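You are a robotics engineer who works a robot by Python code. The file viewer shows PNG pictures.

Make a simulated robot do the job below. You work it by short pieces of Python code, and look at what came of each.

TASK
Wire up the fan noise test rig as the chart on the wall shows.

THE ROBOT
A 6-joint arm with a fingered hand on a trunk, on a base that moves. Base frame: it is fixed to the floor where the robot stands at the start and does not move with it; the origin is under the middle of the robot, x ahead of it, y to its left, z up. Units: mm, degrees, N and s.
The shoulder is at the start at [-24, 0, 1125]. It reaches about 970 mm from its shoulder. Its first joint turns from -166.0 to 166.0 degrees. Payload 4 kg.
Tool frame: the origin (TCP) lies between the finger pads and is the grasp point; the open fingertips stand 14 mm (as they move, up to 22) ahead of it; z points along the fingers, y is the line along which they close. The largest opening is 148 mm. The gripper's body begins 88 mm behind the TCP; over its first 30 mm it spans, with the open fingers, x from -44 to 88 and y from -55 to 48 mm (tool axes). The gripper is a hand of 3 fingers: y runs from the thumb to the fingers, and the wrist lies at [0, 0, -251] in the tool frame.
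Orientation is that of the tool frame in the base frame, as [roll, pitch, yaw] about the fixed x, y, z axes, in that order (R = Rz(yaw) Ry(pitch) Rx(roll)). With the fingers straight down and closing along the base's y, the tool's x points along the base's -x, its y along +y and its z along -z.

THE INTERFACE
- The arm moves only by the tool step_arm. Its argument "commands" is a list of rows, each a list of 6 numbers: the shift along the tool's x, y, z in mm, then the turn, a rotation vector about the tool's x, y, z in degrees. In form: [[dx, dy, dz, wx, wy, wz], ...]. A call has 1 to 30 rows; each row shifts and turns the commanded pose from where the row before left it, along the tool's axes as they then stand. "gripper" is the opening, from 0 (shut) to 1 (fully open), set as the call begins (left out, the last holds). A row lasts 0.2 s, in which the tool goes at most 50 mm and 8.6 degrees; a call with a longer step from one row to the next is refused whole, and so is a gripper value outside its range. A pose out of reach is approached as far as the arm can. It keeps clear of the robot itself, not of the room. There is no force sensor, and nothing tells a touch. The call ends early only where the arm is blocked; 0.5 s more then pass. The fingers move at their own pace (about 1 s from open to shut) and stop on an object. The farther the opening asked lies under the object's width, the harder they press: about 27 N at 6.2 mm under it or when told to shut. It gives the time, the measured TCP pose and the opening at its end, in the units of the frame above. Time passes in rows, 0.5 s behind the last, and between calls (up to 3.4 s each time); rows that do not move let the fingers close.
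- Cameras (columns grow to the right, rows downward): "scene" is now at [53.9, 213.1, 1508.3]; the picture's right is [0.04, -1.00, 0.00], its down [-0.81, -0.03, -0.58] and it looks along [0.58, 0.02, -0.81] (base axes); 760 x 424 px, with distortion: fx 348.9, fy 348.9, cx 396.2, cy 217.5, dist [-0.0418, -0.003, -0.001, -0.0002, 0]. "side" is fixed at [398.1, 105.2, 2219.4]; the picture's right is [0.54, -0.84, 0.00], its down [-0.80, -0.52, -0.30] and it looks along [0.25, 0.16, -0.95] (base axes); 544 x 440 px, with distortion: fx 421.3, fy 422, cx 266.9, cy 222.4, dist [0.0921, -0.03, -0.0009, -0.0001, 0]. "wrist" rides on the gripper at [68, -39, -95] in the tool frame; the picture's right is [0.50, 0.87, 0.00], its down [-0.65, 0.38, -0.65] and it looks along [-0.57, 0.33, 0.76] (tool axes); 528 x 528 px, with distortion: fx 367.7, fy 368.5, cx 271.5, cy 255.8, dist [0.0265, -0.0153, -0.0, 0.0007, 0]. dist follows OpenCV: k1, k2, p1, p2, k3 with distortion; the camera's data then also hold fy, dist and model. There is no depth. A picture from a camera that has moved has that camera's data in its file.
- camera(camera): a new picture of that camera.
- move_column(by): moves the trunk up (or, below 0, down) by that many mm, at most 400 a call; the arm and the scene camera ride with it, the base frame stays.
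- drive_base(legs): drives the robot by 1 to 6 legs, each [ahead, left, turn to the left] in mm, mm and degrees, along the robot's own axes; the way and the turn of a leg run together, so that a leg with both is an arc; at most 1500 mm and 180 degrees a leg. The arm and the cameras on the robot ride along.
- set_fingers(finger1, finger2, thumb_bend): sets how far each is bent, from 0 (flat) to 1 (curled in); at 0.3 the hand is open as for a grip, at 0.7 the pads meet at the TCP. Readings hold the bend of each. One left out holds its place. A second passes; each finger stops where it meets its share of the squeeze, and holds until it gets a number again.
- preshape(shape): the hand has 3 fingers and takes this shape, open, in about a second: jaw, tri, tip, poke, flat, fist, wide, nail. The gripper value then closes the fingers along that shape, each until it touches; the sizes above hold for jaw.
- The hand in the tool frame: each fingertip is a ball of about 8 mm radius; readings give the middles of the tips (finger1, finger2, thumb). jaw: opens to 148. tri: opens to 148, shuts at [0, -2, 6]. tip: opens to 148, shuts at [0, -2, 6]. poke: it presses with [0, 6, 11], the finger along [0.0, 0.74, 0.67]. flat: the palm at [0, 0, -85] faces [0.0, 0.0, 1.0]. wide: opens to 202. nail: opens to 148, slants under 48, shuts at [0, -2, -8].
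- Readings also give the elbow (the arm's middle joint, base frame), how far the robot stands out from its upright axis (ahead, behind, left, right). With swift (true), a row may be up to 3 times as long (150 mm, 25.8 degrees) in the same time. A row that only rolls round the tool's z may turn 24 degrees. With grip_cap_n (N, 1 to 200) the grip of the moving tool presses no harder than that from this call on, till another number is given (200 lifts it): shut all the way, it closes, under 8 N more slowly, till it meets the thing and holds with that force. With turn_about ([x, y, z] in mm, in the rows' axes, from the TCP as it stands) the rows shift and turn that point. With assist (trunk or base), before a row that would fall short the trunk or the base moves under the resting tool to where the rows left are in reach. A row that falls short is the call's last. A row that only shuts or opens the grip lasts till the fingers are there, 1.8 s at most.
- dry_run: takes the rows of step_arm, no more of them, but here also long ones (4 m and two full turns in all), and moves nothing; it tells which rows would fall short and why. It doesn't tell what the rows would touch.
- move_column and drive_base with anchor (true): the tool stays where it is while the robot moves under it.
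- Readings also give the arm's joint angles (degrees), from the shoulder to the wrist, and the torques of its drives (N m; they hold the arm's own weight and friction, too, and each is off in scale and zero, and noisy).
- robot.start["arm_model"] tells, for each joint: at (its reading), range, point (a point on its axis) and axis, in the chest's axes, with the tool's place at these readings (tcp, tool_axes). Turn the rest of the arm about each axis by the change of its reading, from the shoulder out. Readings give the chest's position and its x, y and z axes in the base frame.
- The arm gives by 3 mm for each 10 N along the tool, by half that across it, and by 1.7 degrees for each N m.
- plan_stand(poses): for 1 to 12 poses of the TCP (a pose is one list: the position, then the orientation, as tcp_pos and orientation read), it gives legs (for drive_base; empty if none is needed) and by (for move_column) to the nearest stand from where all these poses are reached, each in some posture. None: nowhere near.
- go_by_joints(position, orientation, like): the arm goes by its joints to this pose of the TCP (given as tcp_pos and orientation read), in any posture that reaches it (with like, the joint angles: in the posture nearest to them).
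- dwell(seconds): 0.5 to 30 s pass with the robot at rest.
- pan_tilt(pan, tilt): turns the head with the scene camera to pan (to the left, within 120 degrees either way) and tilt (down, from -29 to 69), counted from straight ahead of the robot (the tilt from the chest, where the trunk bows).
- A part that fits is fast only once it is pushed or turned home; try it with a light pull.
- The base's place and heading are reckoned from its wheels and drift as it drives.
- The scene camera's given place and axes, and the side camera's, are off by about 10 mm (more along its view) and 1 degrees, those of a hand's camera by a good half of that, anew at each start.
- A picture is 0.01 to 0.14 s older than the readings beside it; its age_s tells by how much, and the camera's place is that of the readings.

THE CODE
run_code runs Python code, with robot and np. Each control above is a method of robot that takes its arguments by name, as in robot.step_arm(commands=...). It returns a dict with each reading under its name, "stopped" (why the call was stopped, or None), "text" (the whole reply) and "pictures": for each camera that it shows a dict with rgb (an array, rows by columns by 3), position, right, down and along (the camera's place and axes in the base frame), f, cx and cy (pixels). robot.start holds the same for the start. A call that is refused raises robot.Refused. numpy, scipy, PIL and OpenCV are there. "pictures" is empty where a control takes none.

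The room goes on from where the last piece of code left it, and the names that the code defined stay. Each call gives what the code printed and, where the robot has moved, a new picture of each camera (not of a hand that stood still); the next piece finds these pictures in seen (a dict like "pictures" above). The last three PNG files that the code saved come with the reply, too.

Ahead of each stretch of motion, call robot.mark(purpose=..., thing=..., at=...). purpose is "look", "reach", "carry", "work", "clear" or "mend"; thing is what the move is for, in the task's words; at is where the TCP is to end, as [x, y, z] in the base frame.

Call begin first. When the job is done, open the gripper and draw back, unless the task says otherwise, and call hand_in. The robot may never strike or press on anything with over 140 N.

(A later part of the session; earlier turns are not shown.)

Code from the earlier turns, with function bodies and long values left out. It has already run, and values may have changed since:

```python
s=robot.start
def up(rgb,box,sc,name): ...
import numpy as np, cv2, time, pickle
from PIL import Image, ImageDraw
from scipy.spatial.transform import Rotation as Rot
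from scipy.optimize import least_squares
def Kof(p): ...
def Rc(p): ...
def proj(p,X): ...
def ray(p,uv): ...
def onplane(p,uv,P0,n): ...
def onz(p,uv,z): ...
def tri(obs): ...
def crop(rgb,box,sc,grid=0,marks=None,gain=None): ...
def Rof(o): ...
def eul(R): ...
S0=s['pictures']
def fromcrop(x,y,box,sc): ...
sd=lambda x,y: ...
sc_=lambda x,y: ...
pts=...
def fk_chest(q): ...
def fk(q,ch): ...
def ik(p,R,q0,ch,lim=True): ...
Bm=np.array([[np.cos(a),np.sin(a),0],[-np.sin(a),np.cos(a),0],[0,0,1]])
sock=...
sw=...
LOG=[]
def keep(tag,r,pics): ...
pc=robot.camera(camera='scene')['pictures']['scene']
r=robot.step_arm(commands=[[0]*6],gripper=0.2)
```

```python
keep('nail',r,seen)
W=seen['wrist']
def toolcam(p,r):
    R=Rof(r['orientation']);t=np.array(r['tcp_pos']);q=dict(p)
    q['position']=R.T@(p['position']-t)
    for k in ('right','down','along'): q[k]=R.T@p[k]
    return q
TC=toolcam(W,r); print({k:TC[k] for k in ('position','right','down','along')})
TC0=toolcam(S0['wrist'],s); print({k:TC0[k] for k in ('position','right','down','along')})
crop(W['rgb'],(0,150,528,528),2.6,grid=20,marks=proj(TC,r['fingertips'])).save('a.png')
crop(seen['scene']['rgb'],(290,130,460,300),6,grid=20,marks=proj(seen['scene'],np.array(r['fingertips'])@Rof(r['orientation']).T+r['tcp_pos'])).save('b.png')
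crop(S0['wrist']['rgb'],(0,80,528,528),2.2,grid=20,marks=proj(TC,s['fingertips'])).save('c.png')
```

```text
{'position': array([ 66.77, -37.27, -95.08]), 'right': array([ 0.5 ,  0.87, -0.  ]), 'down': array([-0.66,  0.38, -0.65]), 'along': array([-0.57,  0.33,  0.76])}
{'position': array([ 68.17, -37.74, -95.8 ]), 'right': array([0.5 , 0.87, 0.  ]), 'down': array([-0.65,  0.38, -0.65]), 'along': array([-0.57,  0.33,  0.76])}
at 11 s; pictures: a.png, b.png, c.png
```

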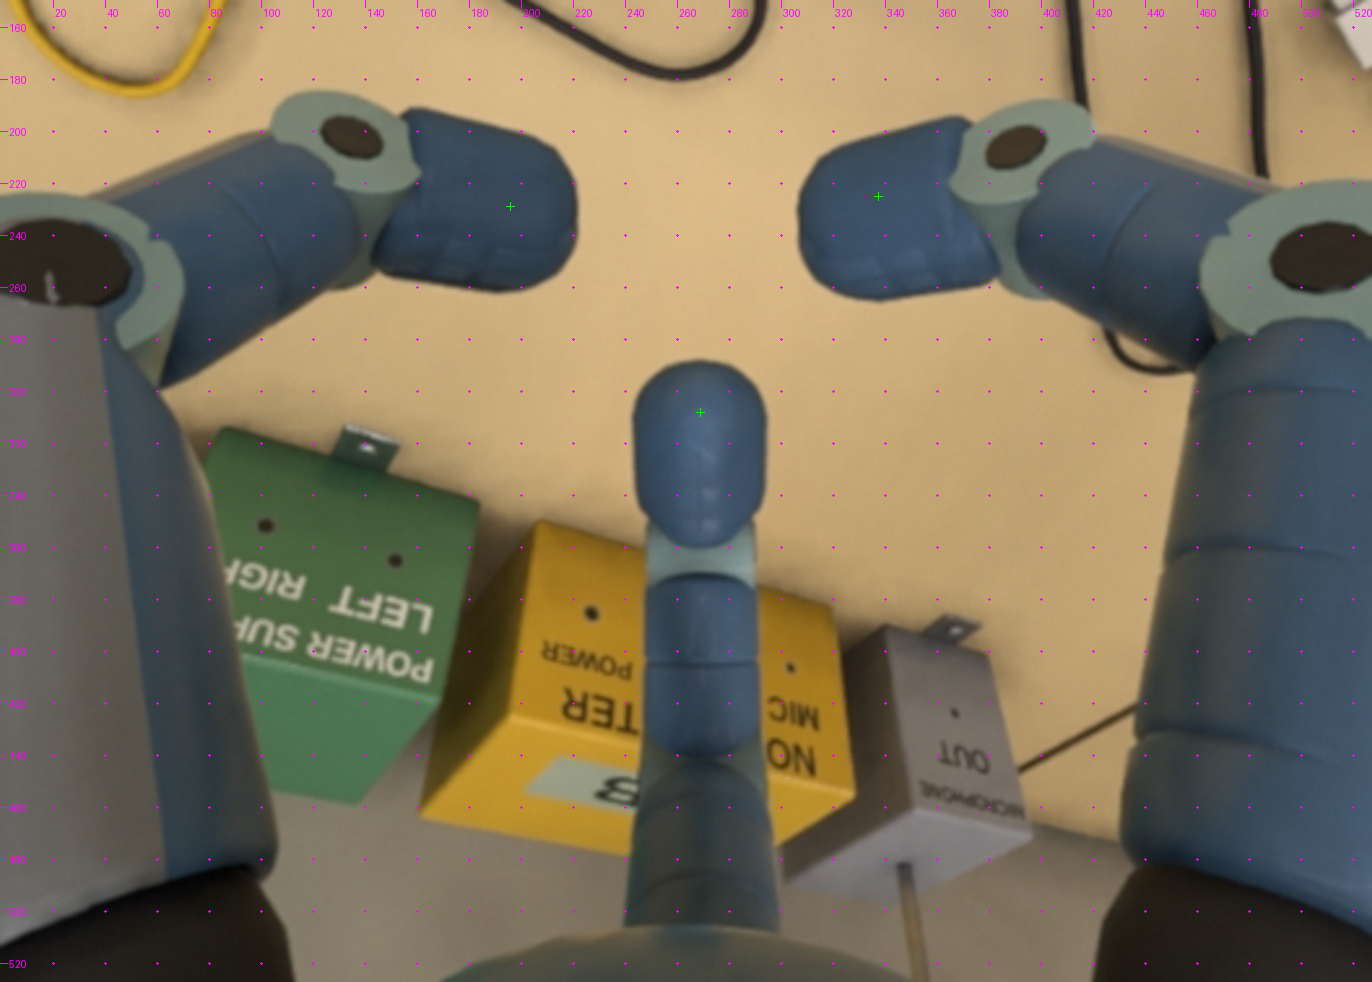

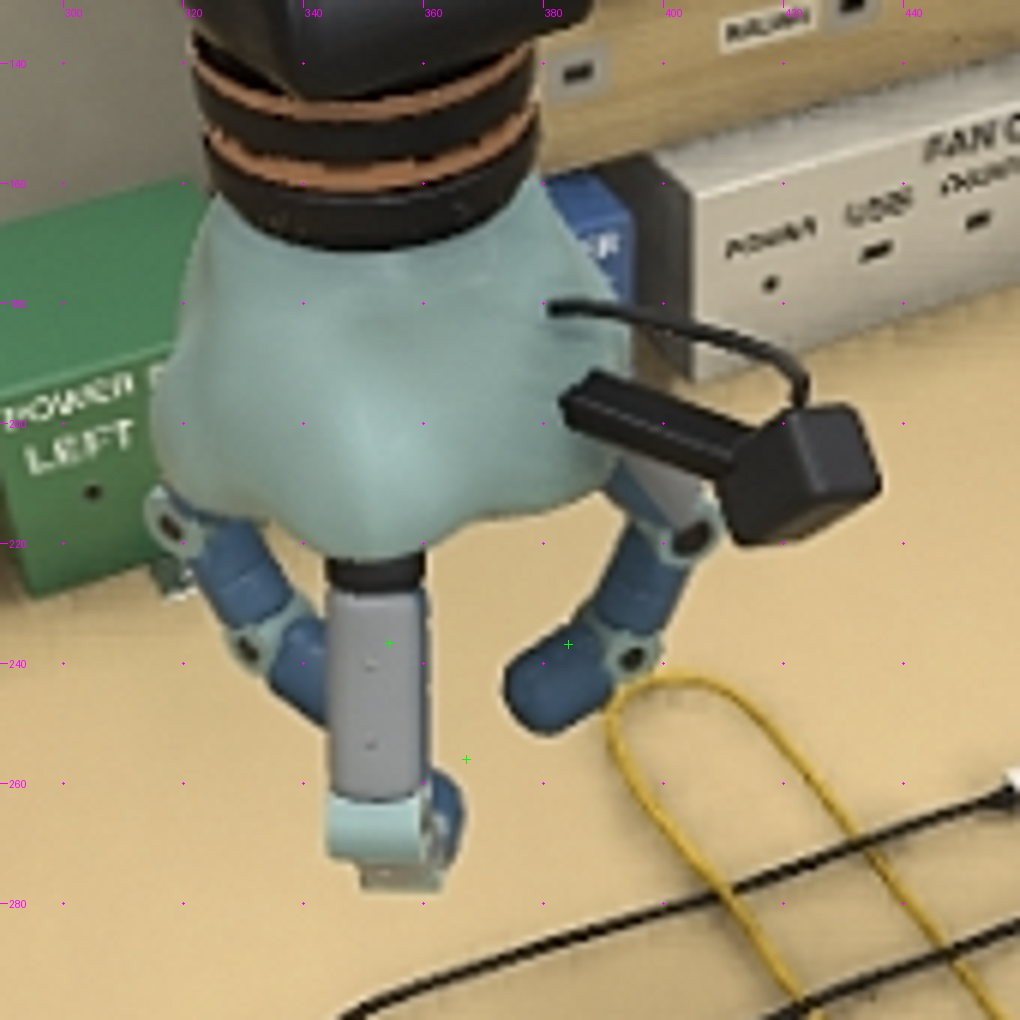

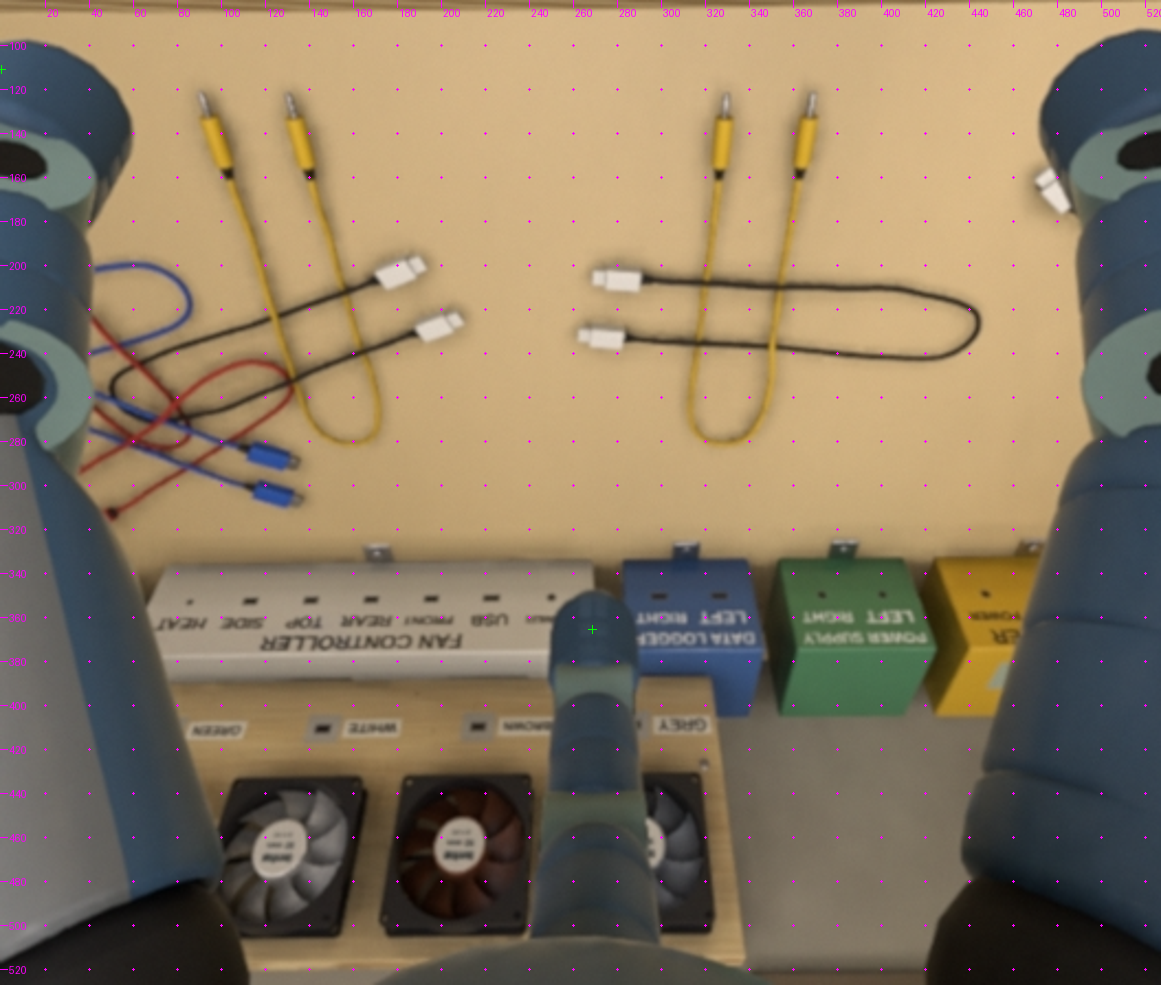

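```python
TC['position']=np.array([68,-39,-95.])
er=np.array([np.cos(np.radians(30)),np.sin(np.radians(30)),0]); n1=np.array([0.5,-0.866,0])
for off in (7,8,9,10):
    X=onplane(TC,[(134.5,202),(21,250)],[off,0,0],[1,0,0]); Y=onplane(TC,[(390,206),(510,248)],n1*off,n1)
    print(off,'thumb',np.c_[-X[:,1],X[:,2]].ravel(),'f1',np.c_[Y@er,Y[:,2]].ravel())
    X=onplane(TC,[(5,151),(-5,253)],[off,0,0],[1,0,0]); print('   open',np.c_[-X[:,1],X[:,2]].ravel())
print(proj(TC,r['fingertips']))
for i in range(3):
    q=robot.camera(camera='wrist'); print({k:q[k] for k in q if k not in('pictures','text')}); print(q['pictures']['wrist']['position'],q['pictures']['wrist']['along'])
print(W['position'],r['pictures'].keys(), r['pictures']['wrist']['position'] if 'wrist' in r['pictures'] else None)
```

```text
7 thumb [ 43.49 -15.69  56.99 -42.53] f1 [ 39.71 -14.85  55.95 -41.62]
   open [ 72.   -17.27  59.95 -45.11]
8 thumb [ 43.42 -16.99  56.69 -43.39] f1 [ 39.71 -16.17  55.67 -42.49]
   open [ 71.46 -18.55  59.61 -45.93]
9 thumb [ 43.34 -18.29  56.4  -44.25] f1 [ 39.7  -17.49  55.4  -43.37]
   open [ 70.92 -19.82  59.26 -46.75]
10 thumb [ 43.27 -19.59  56.1  -45.11] f1 [ 39.7  -18.81  55.13 -44.25]
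   open [ 70.38 -21.09  58.92 -47.56]
[[339.66 230.36]
 [271.22 311.71]
 [199.63 234.49]]
{'stopped': None, 'taken': ''}
[ 435.2  271.3 1105.9] [ 0.33  0.56 -0.76]
{'stopped': None, 'taken': ''}
[ 435.2  271.3 1105.9] [ 0.33  0.56 -0.76]
{'stopped': None, 'taken': ''}
[ 435.2  271.3 1105.9] [ 0.33  0.56 -0.76]
[ 435.2  271.3 1105.9] dict_keys([]) None
at 11 s; pictures: none, as the robot has not moved
```

```python
lib3=r'''
def blob(rgb,uv,rad=4,dark=True,it=3):
    g=rgb.astype(float).max(2) if dark else -rgb.astype(float).min(2)
    u,v=uv; rx,ry=(rad,rad) if np.isscalar(rad) else rad
    for _ in range(it):
        x0,x1=int(round(u-rx)),int(round(u+rx))+1; y0,y1=int(round(v-ry)),int(round(v+ry))+1
        if x0<0 or y0<0 or x1>g.shape[1] or y1>g.shape[0]: return None
        w=g[y0:y1,x0:x1]; bg=np.median(np.r_[w[0],w[-1],w[:,0],w[:,-1]]); d=bg-w
        d=np.clip(d-0.3*d.max(),0,None)
        if d.sum()<=0: return None
        yy,xx=np.mgrid[y0:y1,x0:x1]; u,v=(d*xx).sum()/d.sum(),(d*yy).sum()/d.sum()
    return np.array([u,v])
def avgpic(name,n=4):
    ps=[robot.camera(camera=name)['pictures'][name] for _ in range(n)]
    p=dict(ps[-1]); p['rgb']=np.clip(np.mean([q['rgb'].astype(float) for q in ps],0)+.5,0,255).astype(np.uint8); return p
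'''
open('lib3.py','w').write(lib3); exec(lib3)
G={}
for k in sock:
    X=Bm@onplane(S0['scene'],sc_(*sock[k]),Bm[0]*865,Bm[0])[0]; G[k]=X
for nm,p in (('a',LOG[1]['pics']['scene']),('b',LOG[2]['pics']['scene']),('c',LOG[3]['pics']['scene'])):
    uv=proj(p,np.array(list(G.values()))@Bm)
    box={'a':(80,0,560,180),'b':(300,0,760,150),'c':(110,100,570,290)}[nm]
    crop(p['rgb'],box,3.2,grid=20,marks=uv).save(nm+'.png')
```

```text
at 11 s; pictures: a.png, b.png, c.png
```

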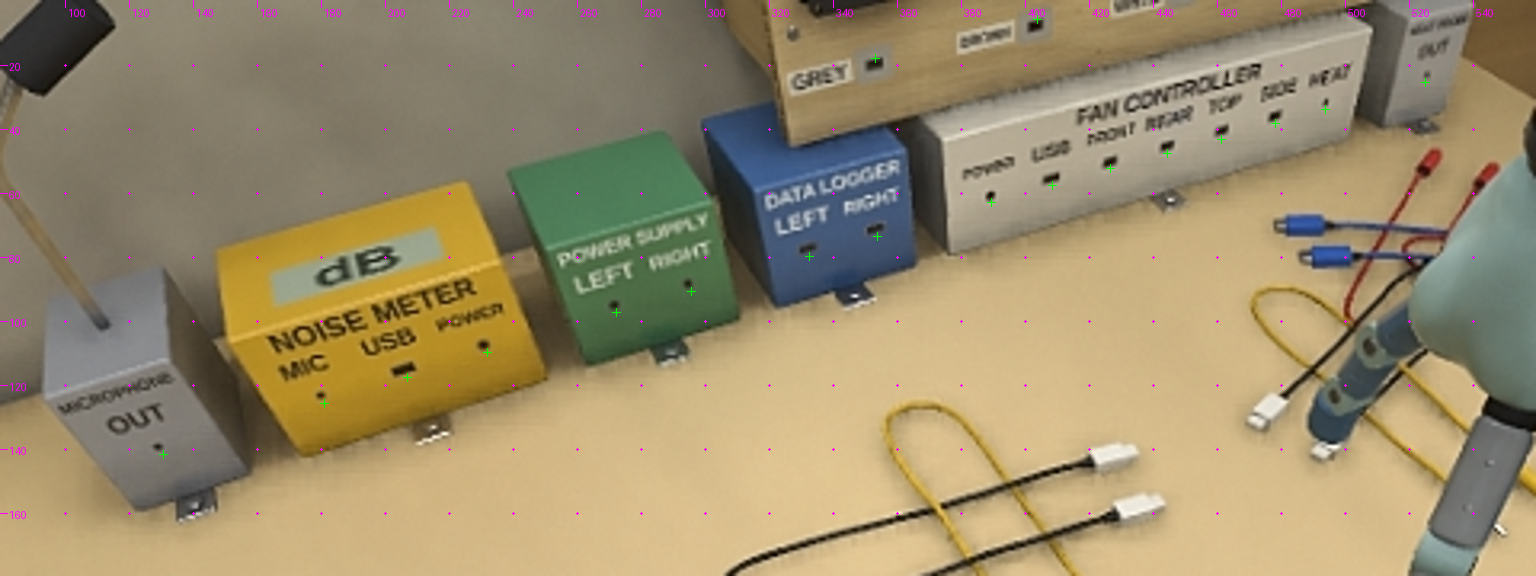

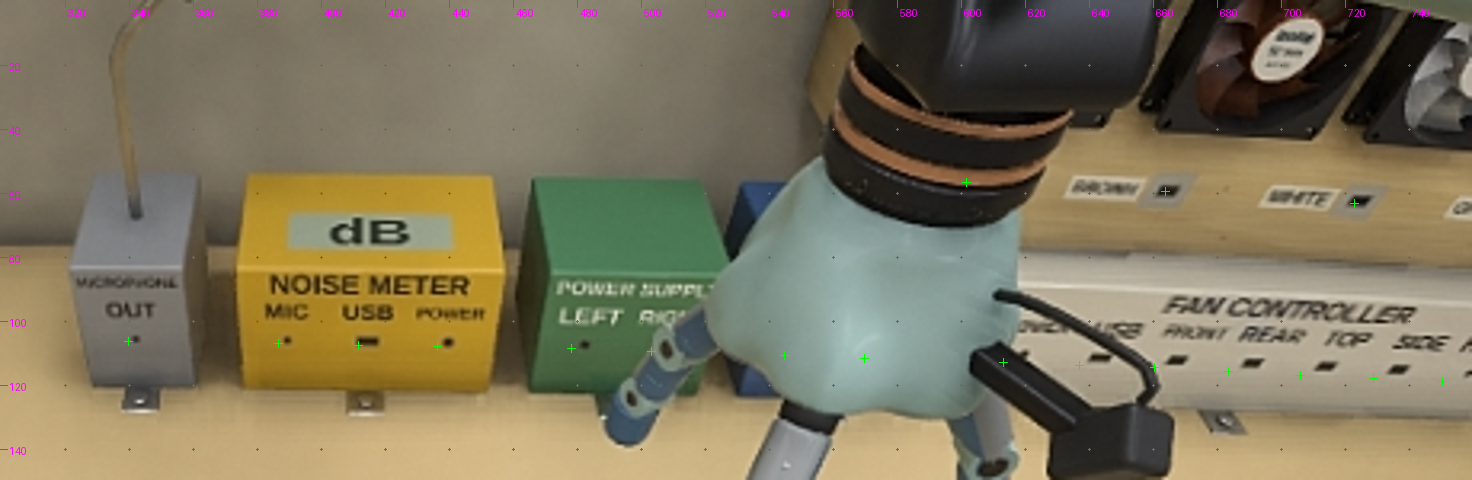

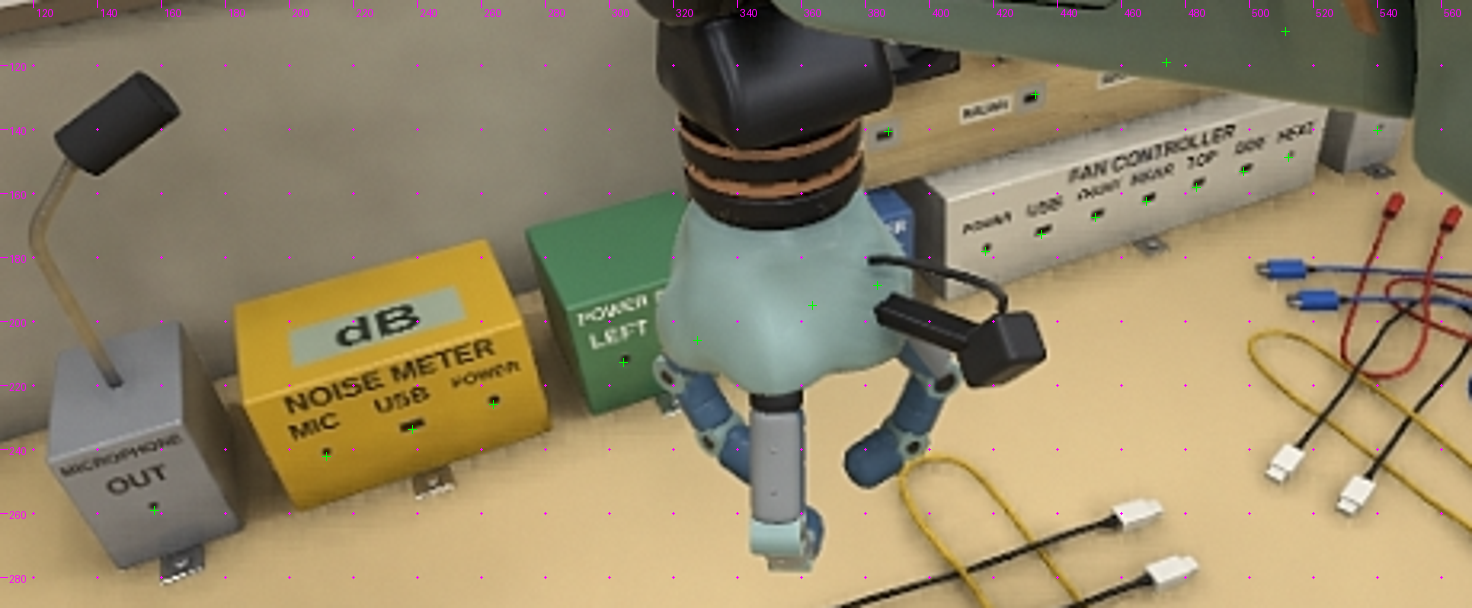

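```python
libba=r'''
def corr(p,d):
    # camera-frame correction d=(t mm, rotvec deg)
    R=Rc(p); q=dict(p); q['position']=np.array(p['position'])+R@d[:3]
    R2=R@Rot.from_rotvec(np.radians(d[3:])).as_matrix(); q['right'],q['down'],q['along']=R2.T; return q
def wcorr(p,d,c=(0,0,0)):
    # world correction d=(dx,dy,yaw deg) about c
    R=Rot.from_euler('z',d[2],degrees=True).as_matrix(); q=dict(p); c=np.array(c,float)
    q['position']=R@(p['position']-c)+c+[d[0],d[1],0]
    for k in('right','down','along'): q[k]=R@p[k]
    return q
def BA(views,P0,extra=None,ref=1,verbose=True,nex=0):
    # views: dict(p,cam,stand,obs{name:(uv,sig)})
    names=[n for n in P0]; cams=['wrist','scene','side']; stands=sorted({v['stand'] for v in views if v['stand']!=ref and v['cam']!='side'})
    n0=18;n1=n0+3*len(stands);n2=n1+6*len(views);n3=n2+3*len(names)
    x0=np.zeros(n3+nex); x0[n2:n3]=np.array([P0[n] for n in names]).ravel()
    def getp(x,i):
        v=views[i]; c=cams.index(v['cam']); p=corr(v['p'],x[6*c:6*c+6]+x[n1+6*i:n1+6*i+6])
        if v['stand']!=ref and v['cam']!='side':
            j=stands.index(v['stand']); p=wcorr(p,x[n0+3*j:n0+3*j+3])
        return p
    def f(x,det=False):
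        P=dict(zip(names,x[n2:n3].reshape(-1,3))); res=[];D=[]
        for i,v in enumerate(views):
            ks=[k for k in v['obs'] if k in P]
            if not ks: continue
            e=proj(getp(x,i),[P[k] for k in ks])-np.array([v['obs'][k][0] for k in ks]); sg=np.array([v['obs'][k][1] for k in ks])
            res.append((e/sg[:,None]).ravel()); D.append((i,ks,e))
        res.append(x[:18]/np.r_[3,3,4,.5,.5,.5,8,8,12,1,1,1,12,12,15,1,1,1])
        res.append(x[n0:n1]/np.tile([8,8,.6],len(stands)))
        for i,v in enumerate(views):
            res.append(x[n1+6*i:n1+6*i+6]/({'wrist':np.r_[.5,.5,.5,.1,.1,.1],'scene':np.r_[1.5,1.5,1.5,.25,.25,.25],'side':np.ones(6)*.1}[v['cam']]))
        res.append((x[n2:n3]-x0[n2:n3])/200)
        if extra: res.append(extra(P,x[n3:]))
        return D if det else np.concatenate(res)
    o=least_squares(f,x0,loss='soft_l1',f_scale=2,x_scale='jac',max_nfev=40); x=o.x
    try: sd_=np.sqrt(np.diag(np.linalg.inv(o.jac.T@o.jac)))
    except: sd_=x*0
    if verbose:
        for c in range(3): print(cams[c],x[6*c:6*c+6],'+-',sd_[6*c:6*c+6])
        print('stands',stands,x[n0:n1])
        for i,ks,e in f(x,True):
            n=np.linalg.norm(e,axis=1); print(i,views[i]['cam'],len(ks),'rms %.2f'%np.sqrt((n**2).mean()),'worst',ks[n.argmax()],e[n.argmax()],'pose',x[n1+6*i:n1+6*i+6])
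    return dict(x=x,P=dict(zip(names,x[n2:n3].reshape(-1,3))),SD=dict(zip(names,sd_[n2:n3].reshape(-1,3))),pics=[getp(x,i) for i in range(len(views))],ex=x[n3:],mount={c:x[6*i:6*i+6] for i,c in enumerate(cams)})
'''
open('libba.py','w').write(libba); exec(libba)
def mk(p,cam,stand,auto={},man={},rad=3,sig=.3):
    obs={}
    for k,uv in auto.items():
        rr=rad if k not in('grey','brown','white','green') else 3
        b=blob(p['rgb'],uv,(rr+1,rr))
        if b is None or np.linalg.norm(b-uv)>2.5: print('miss',cam,k,uv,b); continue
        obs[k]=(b,sig)
    for k,uv in man.items(): obs[k]=(np.array(uv,float),.7)
    return dict(p=p,cam=cam,stand=stand,obs=obs)
V=[]
pl=['w1','w2','w3','w4','w5','w6','w7','w8','y1','y2','y4','b1','b2']
V.append(mk(S0['scene'],'scene',0,{k:sc_(*v) for k,v in sock.items()},{**{k:sc_(*pts[k][1]) for k in pts},'hubG':sc_(697,181),'hubB':sc_(833,144),'hubW':sc_(962,107),'hubN':sc_(1077,76),'fBbl':sc_(787,208),'fBbr':sc_(882,182),'fGbl':sc_(652,249),'fGbr':sc_(752,219),'pbl':sc_(630,330)}))
wm={k:pts[k][2] for k in pts if pts[k][2]}; wm.update(w5=(283,207),w6=(274,233.5),w7=(198,229),w8=(179,203.5),y1=(365.5,144),y2=(328,144),y4=(98,144),b1=(123.5,304),b2=(121,287),hubB=(208.5,464),hubW=(127,465),fBbl=(241,432),fBbr=(182,432),fGbl=(318.5,431),pbl=(323,387))
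V.append(mk(S0['wrist'],'wrist',0,sw,wm))
V.append(mk(S0['side'],'side',1,{},{**{k:sd(*pts[k][0]) for k in pts},'hubG':sd(766,236),'hubB':sd(912,241),'hubW':sd(1058,245),'hubN':sd(1210,251),'pbl':sd(690,263)}))
fa=lambda x,y: fromcrop(x,y,(80,0),3.2); fb=lambda x,y: fromcrop(x,y,(300,0),3.2); fc=lambda x,y: fromcrop(x,y,(110,100),3.2)
V.append(mk(LOG[1]['pics']['scene'],'scene',0,dict(mic=fa(158,447),m_mic=fa(321,396),m_usb=fa(403,370),m_pow=fa(484,345),s_l=fa(614,305),s_r=fa(688,284),l_l=fa(806,249),l_r=fa(875,230),c_pow=fa(990,196),c_usb=fa(1051,178),c_front=fa(1110,162),c_rear=fa(1167,146),c_top=fa(1221,131),c_side=fa(1275,116),c_heat=fa(1326,102),heat=fa(1427,75),grey=fa(875,64),brown=fa(1036,24)),dict(pbl=fa(790,146))))
V.append(mk(LOG[2]['pics']['scene'],'scene',1,dict(mic=fb(136,339),m_mic=fb(287,340),m_usb=fb(368,341),m_pow=fb(448,343),s_l=fb(585,345),c_usb=fb(1100,357),c_front=fb(1177,360),c_rear=fb(1252,363),c_top=fb(1326,366),c_side=fb(1399,370),brown=fb(1169,191),white=fb(1361,201)),dict(hubB=fb(1287,50),fBbl=fb(1155,131),fBbr=fb(1313,139),w1=(383,289),w2=(394,262),w3=(466,295),w4=(484,273),y1=(593,296),y2=(624,295),w5=(640,244),w6=(635,220),w7=(702,226),w8=(724,248))))
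V.append(mk(LOG[3]['pics']['scene'],'scene',1,dict(mic=fc(154,506),m_mic=fc(326,452),m_usb=fc(412,426),m_pow=fc(494,400),s_l=fc(625,359),c_pow=fc(988,247),c_usb=fc(1043,230),c_front=fc(1097,214),c_rear=fc(1149,198),c_top=fc(1199,183),c_side=fc(1246,168),c_heat=fc(1292,154),heat=fc(1382,127),grey=fc(885,133),brown=fc(1031,97)),dict(w6=fc(1134,514),w5=fc(1168,572),w7=fc(1287,461),w8=fc(1357,494),b1=fc(1287,269),b2=fc(1318,300))))
V.append(mk(LOG[3]['pics']['wrist'],'wrist',1,dict(s_r=(101.5,351.5),s_l=(151.5,365),m_pow=(227,385.5),m_mic=(303.5,406),mic=(366.5,423.5)),dict(scr_sup=(140.5,321.5),scr_mic=(367,392),w3=(401,40)),rad=5))
V.append(mk(LOG[1]['pics']['wrist'],'wrist',0,dict(s_r=(402,457),s_l=(435,457),l_l=(343,457),l_r=(309,457.5),c_usb=(212,458),c_front=(177,458.5),c_rear=(143,459),c_top=(108.5,459.5)),dict(y1=(407,237),y2=(353,237),y3=(80,237),w5=(287,305),w6=(277,333),w8=(147,304),w7=(172,329))))
P0={}
for k in set(sum([list(v['obs']) for v in V],[])):
    o=[(v['p'],v['obs'][k][0]) for v in V if k in v['obs']]
    if len(o)>1: P0[k]=tri(o)[0]
boxs=[k for k in sock if k not in('grey','brown','white','green')]; fans=['grey','brown','white','green']
def extra(P,e):
    a=np.radians(30.2+e[0]); u=np.array([np.cos(a),np.sin(a),0])
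    return np.r_[[(P[k]@u-865-e[1])/.3 for k in boxs if k in P],[(P[k][2]-876-e[2])/.3 for k in boxs if k in P],[(P[k]@u-865-e[3])/.3 for k in fans if k in P],[(P[k][2]-997-e[4])/.3 for k in fans if k in P],[(P[k][2]-842-e[5])/1.5 for k in pl if k in P]]
t=time.time(); B=BA(V,P0,extra,nex=6); print(time.time()-t,B['ex'])
a=np.radians(30.2+B['ex'][0]);Bm=np.array([[np.cos(a),np.sin(a),0],[-np.sin(a),np.cos(a),0],[0,0,1]])
for k in sorted(B['P']): print(k,Bm@B['P'][k])
```

```text
miss scene c_usb [643.25 111.06] [645.09 108.66]
miss scene heat [541.38 139.19] [546.61 133.14]
wrist [ 0.97 -1.19 -2.1  -0.09  0.19  0.29] +- [2.58 2.76 3.36 0.17 0.26 0.28]
scene [ 6.97 -6.33 10.67  0.33 -0.42 -0.14] +- [2.97 3.27 3.6  0.24 0.27 0.31]
side [-13.34  -3.73   0.99   0.26   0.09  -0.38] +- [8.3  9.3  6.68 0.4  0.36 0.38]
stands [0] [ 3.27 -3.36  0.41]
0 scene 45 rms 0.95 worst w3 [ 1.18 -5.92] pose [-0.46  0.11 -1.29  0.09  0.07  0.09]
1 wrist 32 rms 0.45 worst w5 [-0.81 -0.72] pose [ 0.11  0.21  0.32 -0.06  0.06 -0.05]
2 side 23 rms 2.35 worst w3 [ 6.09 -9.33] pose [-0. -0.  0.  0.  0. -0.]
3 scene 19 rms 0.12 worst pbl [0.05 0.25] pose [ 0.18  0.3  -0.79 -0.01  0.06  0.06]
4 scene 24 rms 1.66 worst w3 [-0.98 -7.92] pose [ 0.72 -1.04  2.8   0.01 -0.03 -0.01]
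5 scene 20 rms 0.13 worst w8 [-0.23 -0.29] pose [-0.21  0.37  0.06 -0.06 -0.14 -0.16]
6 wrist 8 rms 0.51 worst w3 [ 1.18 -0.61] pose [ 0.15 -0.01 -0.28  0.1  -0.06 -0.01]
7 wrist 14 rms 0.54 worst y1 [-0.26 -1.03] pose [-0.23 -0.24 -0.07 -0.04  0.01  0.06]
21.743810892105103 [  0.58   1.18  12.34  37.48 -16.2   12.51]
b1 [ 771.6  -432.37  854.12]
b2 [ 728.3  -424.04  854.41]
brown [ 902.48 -269.03  980.78]
c_front [ 866.22 -314.34  888.32]
c_heat [ 866.2  -516.65  888.35]
c_pow [ 866.18 -213.44  888.33]
c_rear [ 866.18 -364.97  888.38]
c_side [ 866.16 -466.09  888.32]
c_top [ 866.18 -415.38  888.34]
c_usb [ 866.19 -264.    888.36]
fBbl [ 879.71 -223.73 1027.66]
fBbr [ 881.56 -317.51 1026.16]
fGbl [ 873.05 -101.64 1030.8 ]
grey [ 902.47 -148.15  980.78]
heat [ 866.18 -622.08  888.34]
hubB [ 879.42 -268.99 1073.52]
hubG [ 879.34 -147.53 1072.52]
hubN [ 880.35 -514.21 1072.99]
hubW [ 879.4  -390.54 1073.98]
l_l [866.2  -72.09 888.26]
l_r [ 866.19 -122.65  888.28]
m_mic [866.15 250.86 888.44]
m_pow [866.18 150.05 888.36]
m_usb [866.22 200.4  888.37]
mic [866.2  346.38 888.44]
pbl [903.93 -82.39 940.45]
s_l [866.21  64.26 888.3 ]
s_r [866.11  13.52 888.3 ]
scr_ctl [ 855.1  -365.94  848.55]
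scr_log [852.69 -95.93 852.05]
scr_meter [857.01 201.91 844.27]
scr_mic [853.16 346.14 850.81]
scr_sup [856.31  38.35 847.22]
w1 [487.34 246.51 854.33]
w2 [531.57 231.96 854.48]
w3 [513.43 119.68 810.12]
w4 [516.02  97.86 854.35]
w5 [ 570.53 -156.19  855.52]
w6 [ 617.54 -167.14  854.73]
w7 [ 607.52 -279.99  854.96]
w8 [ 565.16 -298.26  854.8 ]
white [ 902.48 -390.63  980.85]
y1 [481.88 -54.33 855.9 ]
y2 [ 482.28 -100.5   855.2 ]
y4 [ 478.11 -382.76  854.51]
at 11 s; pictures: none, as the robot has not moved
```

```python
libm=r'''
E2=np.array([-np.cos(np.radians(30)),.5,0]); EZ=np.array([0,0,1.])
class ST: pass
def Gt(theta):
    t=np.radians(theta); f=np.cos(t)*E2+np.sin(t)*EZ; up=np.sin(t)*E2-np.cos(t)*EZ
    return np.array([f,np.cross(up,f),up]).T   # columns fwd,left,up in tool axes
def Rz(a): return Rot.from_euler('z',a,degrees=True).as_matrix()
def Rx(a): return Rot.from_euler('x',a,degrees=True).as_matrix()
def toW(uvz): return np.array(uvz,float)@Rz(ST.ang).T+ST.org
def toB(X): return (np.array(X,float)-ST.org)@Rz(ST.ang)
def wp2pose(w):
    R=Rz(ST.ang+w[3])@Rx(w[5] if len(w)>5 else 0)@Gt(w[4]).T
    return toW(w[:3])-R@ST.c, R
def pose2wp(p,R,psi0=0):
    Rb=Rz(ST.ang).T@R; l=Rb@Gt(0)[:,1]
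    psi=np.degrees(np.arctan2(-l[0],l[1])); roll=np.degrees(np.arcsin(l[2]))
    z=(Rz(psi)@Rx(roll)).T@Rb@EZ; th=np.degrees(np.arctan2(z[0],-z[2]))
    psi+=360*round((psi0-psi)/360)
    return np.r_[toB(p+R@ST.c),psi,th,roll]
def rpose(r): return np.array(r['tcp_pos'],float),Rof(r['orientation'])
def note(r):
    ST.r=r; ST.q=r['joint angles']; ST.ch=(r['chest position'],r['chest axes'])
def resync(r):
    note(r); ST.p,ST.R=rpose(r); ST.w=pose2wp(ST.p,ST.R,ST.w[3])
def meas(r=None): return pose2wp(*rpose(r or ST.r),ST.w[3])
def plan(wps,v=45,wr=8.2,ease=True,blend=25):
    W=[ST.w.copy()]+[np.r_[np.array(w,float),np.zeros(6-len(w))] for w in wps]
    vs=np.broadcast_to(v,(len(wps),))
    D=[];VV=[]
    for a,b,vv in zip(W[:-1],W[1:],vs):
        for t in np.linspace(0,1,60,endpoint=False): D.append(a+(b-a)*t); VV.append(vv)
    D.append(W[-1]);VV.append(vs[-1]); D=np.array(D);VV=np.array(VV,float)
    def cost(D,VV):
        P=[wp2pose(w) for w in D]
        return np.array([max(np.linalg.norm(P[i+1][0]-P[i][0])/VV[i],np.degrees(Rot.from_matrix(P[i][1].T@P[i+1][1]).magnitude())/wr,1e-6) for i in range(len(D)-1)])
    s=np.r_[0,np.cumsum(cost(D,VV))]
    if len(wps)>1 and blend:
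        n=max(int(s[-1]*10),20); ss=np.linspace(0,s[-1],n); D2=np.array([np.interp(ss,s,D[:,k]) for k in range(6)]).T; VV=np.interp(ss,s,VV)
        h=min(int(blend/25*8),n//3); pad=np.r_[2*D2[0]-D2[h:0:-1],D2,2*D2[-1]-D2[-2:-h-2:-1]]; ker=np.hanning(2*h+1);ker/=ker.sum()
        D=np.array([np.convolve(pad[:,k],ker,'valid') for k in range(6)]).T; s=np.r_[0,np.cumsum(cost(D,VV))]
    T=s[-1]; ta=min(1.5,T) if ease else 0
    n=max(1,int(np.ceil(T+ta-1e-6))); tt=np.arange(1,n+1)*(T+ta)/n
    S=tt if not ease else np.where(tt<ta,tt**2/2/ta,np.where(tt>T,T-(T+ta-tt)**2/2/ta,tt-ta/2))
    out=np.array([np.interp(S,s,D[:,k]) for k in range(6)]).T; out[-1]=W[-1]
    return out
def rows_of(ws):
    p,R=ST.p,ST.R; rows=[]
    for w in ws:
        p2,R2=wp2pose(w); rows.append(np.r_[R.T@(p2-p),np.degrees(Rot.from_matrix(R.T@R2).as_rotvec())].tolist()); p,R=p2,R2
    return rows
def check(ws,show=False,q=None):
    q=np.array(ST.q if q is None else q); worst=0;Q=[];jump=0
    for w in ws:
        q2,e=ik(*wp2pose(w),q,ST.ch); jump=max(jump,np.abs(q2-q).max()); q=q2; worst=max(worst,e);Q.append(q)
        if show: print(w,q,round(e,1))
    Q=np.array(Q); return worst,jump,Q
def go(wps,v=45,wr=8.2,gripper=None,cap=None,ease=True,blend=25,quiet=False,maxjump=32):
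    ws=plan(wps,v,wr,ease,blend); worst,jump,Q=check(ws)
    if worst>1.5 or jump>maxjump:
        check(ws,True); raise Exception('IK trouble %.1f %.1f'%(worst,jump))
    nc=int(np.ceil(len(ws)/30))
    for part in np.array_split(ws,nc):
        kw={}
        if gripper is not None: kw['gripper']=gripper
        if cap is not None: kw['grip_cap_n']=cap
        if wr>8.6 or np.max(v)>50: kw['swift']=True
        r=robot.step_arm(commands=rows_of(part),**kw); note(r)
        if r['stopped']:
            print('STOPPED',r['stopped'],r['text']); resync(r); raise Exception('stopped')
        ST.w=part[-1].copy(); ST.p,ST.R=wp2pose(ST.w)
    if not quiet: print('t',r['time'],len(ws),'rows; at',ST.w,'err',meas(r)-ST.w,'q',r['joint angles'])
    return r
def fing(**k):
    r=robot.set_fingers(**k); note(r); print('bend',r['bend'],'tips',tipsG(r).ravel(),'gap %.1f'%gap(r),r['stopped'] or ''); return r
def tipsG(r):
    T=np.array(r['fingertips']); return np.c_[T@E2,T@Gt(0)[:,1],T[:,2]]
def gap(r):
    T=np.array(r['fingertips']); return np.linalg.norm(T[0]-T[2])-16
def snap(tag='',n=3,cam='wrist'):
    p=avgpic(cam,n); keep(tag,ST.r,{cam:p}); LOG[-1].update(w=ST.w.copy(),cmd=(ST.p.copy(),ST.R.copy()),stand=ST.stand); return p
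'''
open('libm.py','w').write(libm); exec(libm)
ST.ang=30.78; ST.org=np.zeros(3); ST.c=-8*E2+8*EZ; ST.w=np.zeros(6); ST.stand=1
resync(r); print(ST.w)
ws=plan([[540,-20,985,-90,12],[500,-54,950,-180,25],[490,-54,860,-180,45]]); print(check(ws,True)[:2])
```

```text
[ 573.06   42.41 1002.71   28.82   -0.09    0.05]
[ 572.33   41.03 1002.32   26.2     0.18    0.05] [ -5.74  -4.91   0.    96.76  -1.18  75.5  -81.39] 0.0
[ 570.31   37.21 1001.24   18.93    0.92    0.05] [ -4.86  -5.68   0.    97.87  -0.8   74.41 -75.07] 0.0
[ 568.08   33.01 1000.04   10.93    1.73    0.04] [ -4.01  -6.57   0.    99.14  -0.62  73.18 -67.94] 0.0
[565.86  28.8  998.85   2.92   2.55   0.04] [ -3.31  -7.46   0.   100.42  -0.68  71.95 -60.6 ] 0.0
[563.63  24.6  997.66  -5.08   3.36   0.04] [ -2.76  -8.33   0.   101.67  -1.02  70.76 -53.02] 0.0
[561.4   20.4  996.47 -13.09   4.18   0.03] [ -2.37  -9.16   0.   102.86  -1.62  69.68 -45.2 ] 0.0
[559.17  16.19 995.27 -21.09   4.99   0.03] [ -2.13  -9.91   0.   103.97  -2.48  68.76 -37.13] 0.0
[556.95  11.99 994.08 -29.1    5.8    0.03] [ -2.04 -10.55   0.   104.95  -3.58  68.03 -28.82] 0.0
[554.72   7.78 992.89 -37.1    6.62   0.02] [ -2.08 -11.08   0.   105.8   -4.88  67.55 -20.32] 0.0
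[552.49   3.58 991.69 -45.1    7.43   0.02] [ -2.21 -11.45   0.   106.48  -6.32  67.35 -11.67] 0.0
[550.27  -0.62 990.5  -53.11   8.25   0.02] [ -2.41 -11.66   0.   106.98  -7.82  67.46  -2.94] 0.0
[548.04  -4.83 989.31 -61.11   9.06   0.01] [ -2.64 -11.69   0.   107.29  -9.3   67.89   5.79] 0.0
[545.81  -9.03 988.11 -69.12   9.88   0.01] [ -2.84 -11.53   0.   107.4  -10.69  68.62  14.43] 0.0
[543.58 -13.24 986.92 -77.12  10.69   0.01] [ -2.98 -11.19   0.   107.32 -11.9   69.65  22.92] 0.0
[541.35 -17.44 985.72 -85.13  11.5    0.  ] [ -3.01 -10.69   0.   107.04 -12.87  70.93  31.18] 0.0
[538.6  -21.16 983.76 -93.12  12.45   0.  ] [ -3.09 -10.06   0.   106.77 -13.74  72.33  39.42] 0.0
[ 535.08  -24.19  980.69 -101.08   13.6     0.  ] [ -3.26  -9.31   0.   106.59 -14.54  73.84  47.71] 0.0
[ 531.54  -27.19  977.59 -109.04   14.75    0.  ] [ -3.19  -8.38   0.   106.21 -14.93  75.53  55.6 ] 0.0
[ 528.    -30.2   974.5  -117.01   15.9     0.  ] [ -2.86  -7.31   0.   105.65 -14.9   77.35  63.09] 0.0
[ 524.46  -33.21  971.4  -124.97   17.05    0.  ] [ -2.25  -6.14   0.   104.96 -14.46  79.22  70.17] 0.0
[ 520.92  -36.22  968.3  -132.93   18.2     0.  ] [ -1.37  -4.91   0.   104.19 -13.63  81.1   76.86] 0.0
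[ 517.38  -39.23  965.21 -140.9    19.35    0.  ] [ -0.2   -3.65   0.   103.37 -12.44  82.94  83.2 ] 0.0
[ 513.84  -42.24  962.11 -148.86   20.5     0.  ] [  1.23  -2.4    0.   102.56 -10.92  84.69  89.21] 0.0
[ 510.3   -45.24  959.01 -156.82   21.65    0.  ] [  2.91  -1.19   0.   101.8   -9.11  86.31  94.93] 0.0
[ 506.76  -48.25  955.92 -164.79   22.8     0.  ] [  4.83  -0.04   0.   101.15  -7.02  87.77 100.39] 0.0
[ 503.22  -51.26  952.82 -172.75   23.95    0.  ] [  6.95   1.     0.   100.64  -4.7   89.04 105.61] 0.0
[ 499.1   -53.87  940.73 -179.67   27.04    0.  ] [  8.7    3.55   0.   100.22  -2.81  90.45 110.28] 0.0
[ 494.97  -54.    904.74 -180.     35.06    0.  ] [  7.98  10.55   0.    99.28  -3.67  92.37 111.57] 0.0
[ 491.32  -54.    871.84 -180.     42.37    0.  ] [  7.37  17.42   0.    97.79  -4.4   94.29 112.46] 0.0
[ 490.  -54.  860. -180.   45.    0.] [  7.18  19.99   0.    97.08  -4.63  95.05 112.75] 0.0
(np.float64(3.276729583380778e-11), np.float64(8.73001022756132))
at 11 s; pictures: none, as the robot has not moved
```

```python
robot.mark(purpose="reach",thing="yellow cable's first plug",at=toW([490,-54,935]).tolist())
go([[545,-15,985,-80,12]],gripper=0.06); p1=snap('cal1'); print(tipsG(ST.r))
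go([[505,-54,935,-180,22]]); p2=snap('cal2')
fing(finger1=0.6,thumb_bend=0.6); p3=snap('cal3')
Image.fromarray(np.hstack([p1['rgb'],p2['rgb']])).save('a.png')
```

```text
t 14.7 15 rows; at [545. -15. 985. -80.  12.   0.] err [ 1.09  1.26  0.19 -0.    0.18  0.05] q [-4.2, -10.7, 0.0, 107.4, -13.9, 69.8, 27.7]
[[ -6.76  11.29  -7.9 ]
 [ 12.57   0.37  -8.1 ]
 [ -6.22 -10.38  -7.8 ]]
t 18.0 14 rows; at [ 505.  -54.  935. -180.   22.    0.] err [ 1.17 -0.43  1.8   0.02 -0.12  0.05] q [9.2, 1.2, 0.0, 102.9, -2.0, 85.1, 110.2]
bend [0.61, 0.73, 0.61] tips [-12.33  22.24   5.3   12.57   0.37  -8.1   -9.39 -16.06  -2.1 ] gap 23.1
at 19 s; pictures: scene, wrist, side, a.png
```

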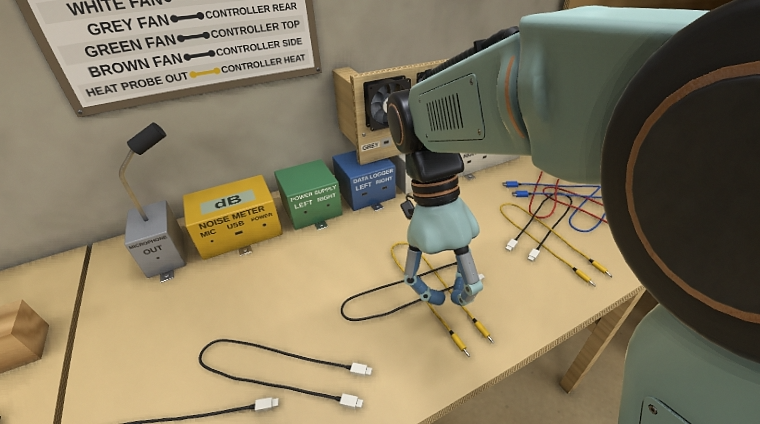

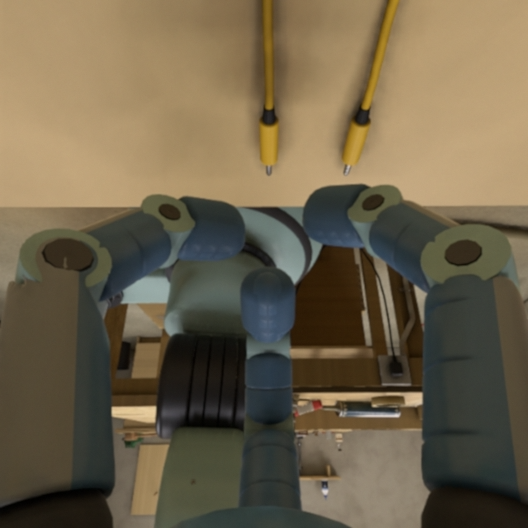

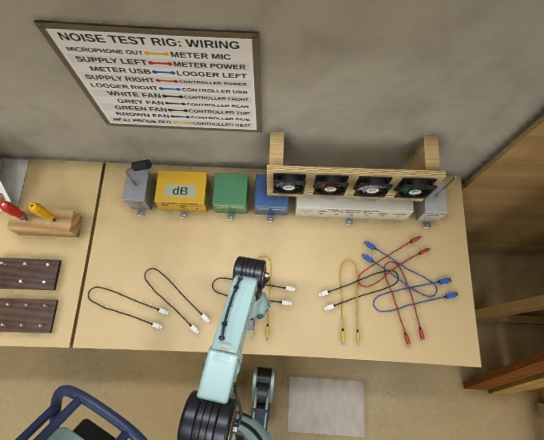

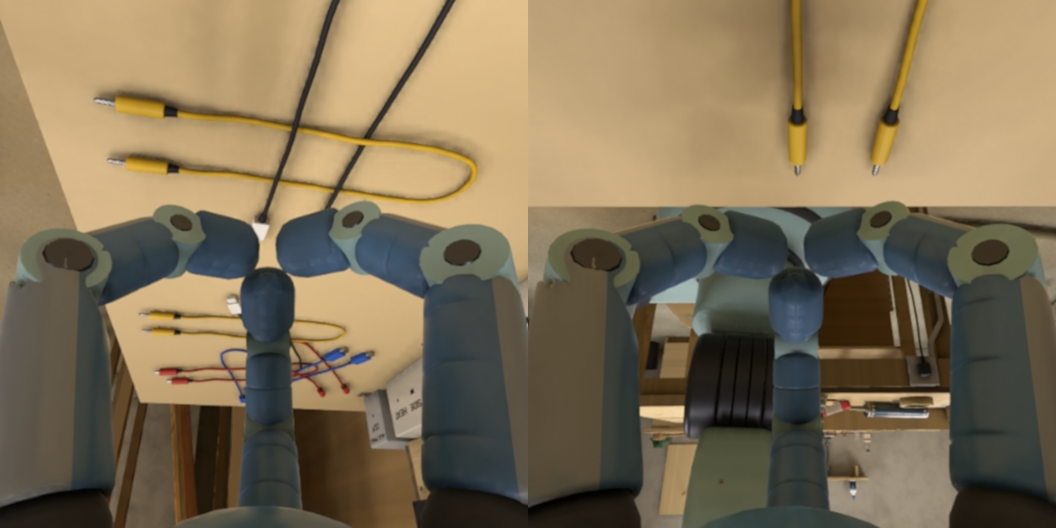

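```python
for L in LOG[3:]: print(L['tag'],L['r']['bend'],L['r']['fingertips'],L['r']['width'],L['r']['shape'])
print(ST.r['text'])
a=crop(p2['rgb'],(0,160,528,360),2.6,grid=20); b=crop(p3['rgb'],(0,160,528,360),2.6,grid=20)
Image.fromarray(np.vstack([np.array(a),np.array(b)])).save('a.png')
for L in LOG[4:]:
    p=L['pics']['wrist']; print(toolcam(p,L['r'])['position'], L['cmd'][1].T@(p['position']-L['cmd'][0]))
```

```text
nail [0.66, 0.66, 0.55] [[21.2, 11.6, -7.4], [-20.4, 12.1, -7.7], [-0.3, -24.0, -8.2]] 32.1 nail
cal1 [0.73, 0.73, 0.61] [[11.5, 6.4, -7.9], [-10.7, 6.6, -8.1], [0.2, -12.1, -7.8]] 9.2 nail
cal2 [0.73, 0.73, 0.61] [[11.5, 6.4, -7.9], [-10.7, 6.6, -8.1], [0.2, -12.1, -7.8]] 9.2 nail
cal3 [0.61, 0.73, 0.61] [[21.8, 13.1, 5.3], [-10.7, 6.6, -8.1], [0.1, -18.6, -2.1]] 23.4 fingers
time: 19.0
tcp_pos: [458.8, 210.0, 946.9]
orientation: [168.6, 18.8, -1.0]
width: 23.4
shape: fingers
bend: [0.61, 0.73, 0.61]
fingertips: [[21.8, 13.1, 5.3], [-10.7, 6.6, -8.1], [0.1, -18.6, -2.1]]
joint angles: [9.1, 1.2, 0.0, 103.0, -2.0, 85.0, 110.1]
joint torques: [0.4, -13.01, 0.86, -6.68, 0.12, 0.14, -0.04]
elbow: [231.7, 146.3, 1299.0]
trunk travel left (down, up): [-96.0, 221.0]
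robot x, y, heading: [147.6, 105.7, 29.8]
stands out: [471.0, 317.0, 362.0, 260.0]
chest position: [93.3, 75.9, 950.4]
chest axes: [[0.8478, 0.4835, -0.2177], [-0.4954, 0.8687, 0.0], [0.1891, 0.1078, 0.976]]
head pan, tilt: [-28.0, 39.9]
[ 66.86 -38.82 -94.74] [ 68.6  -38.41 -94.93]
[ 67.07 -39.15 -93.47] [ 67.4  -38.96 -95.72]
[ 67.1  -39.2  -93.38] [ 67.34 -39.24 -95.32]
at 19 s; pictures: a.png
```

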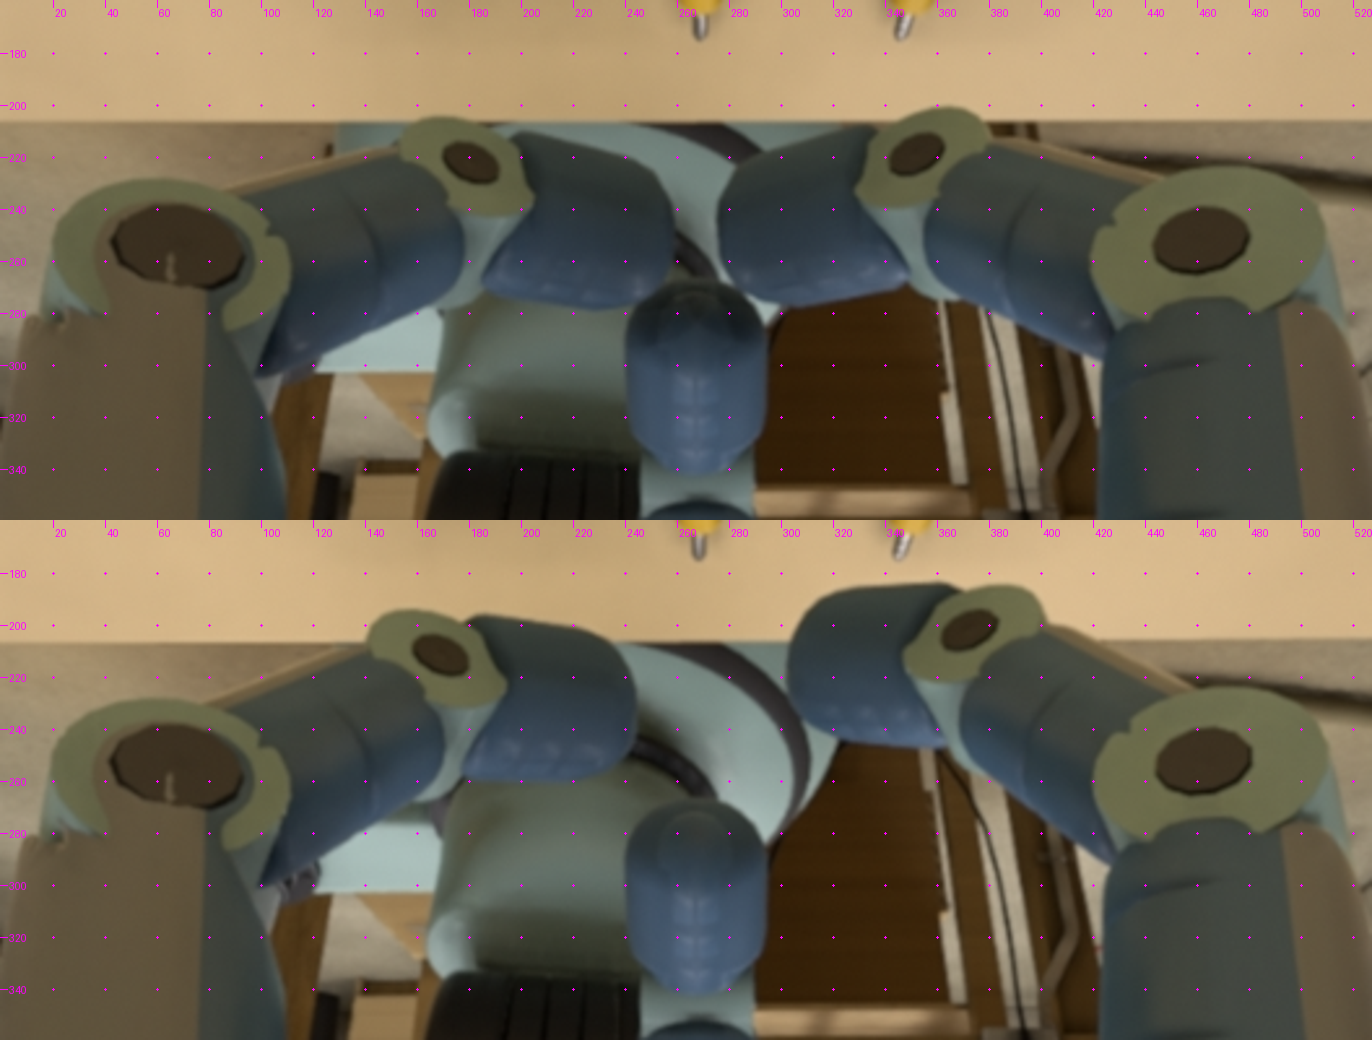

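```python
a=crop(p1['rgb'],(85,85,195,185),6,grid=10); b=crop(p3['rgb'],(245,90,380,190),6,grid=10)
Image.fromarray(np.hstack([np.array(a),np.array(b)])).save('a.png')
pw=LOG[3]['pics']['wrist']; pl_=LOG[1]['pics']['wrist']
a=crop(pw['rgb'],(370,0,430,85),7,grid=10); b=crop(pl_['rgb'],(250,275,335,360),7,grid=10)
Image.fromarray(np.hstack([np.array(a),np.array(b)])).save('b.png')
```

```text
at 19 s; pictures: a.png, b.png
```

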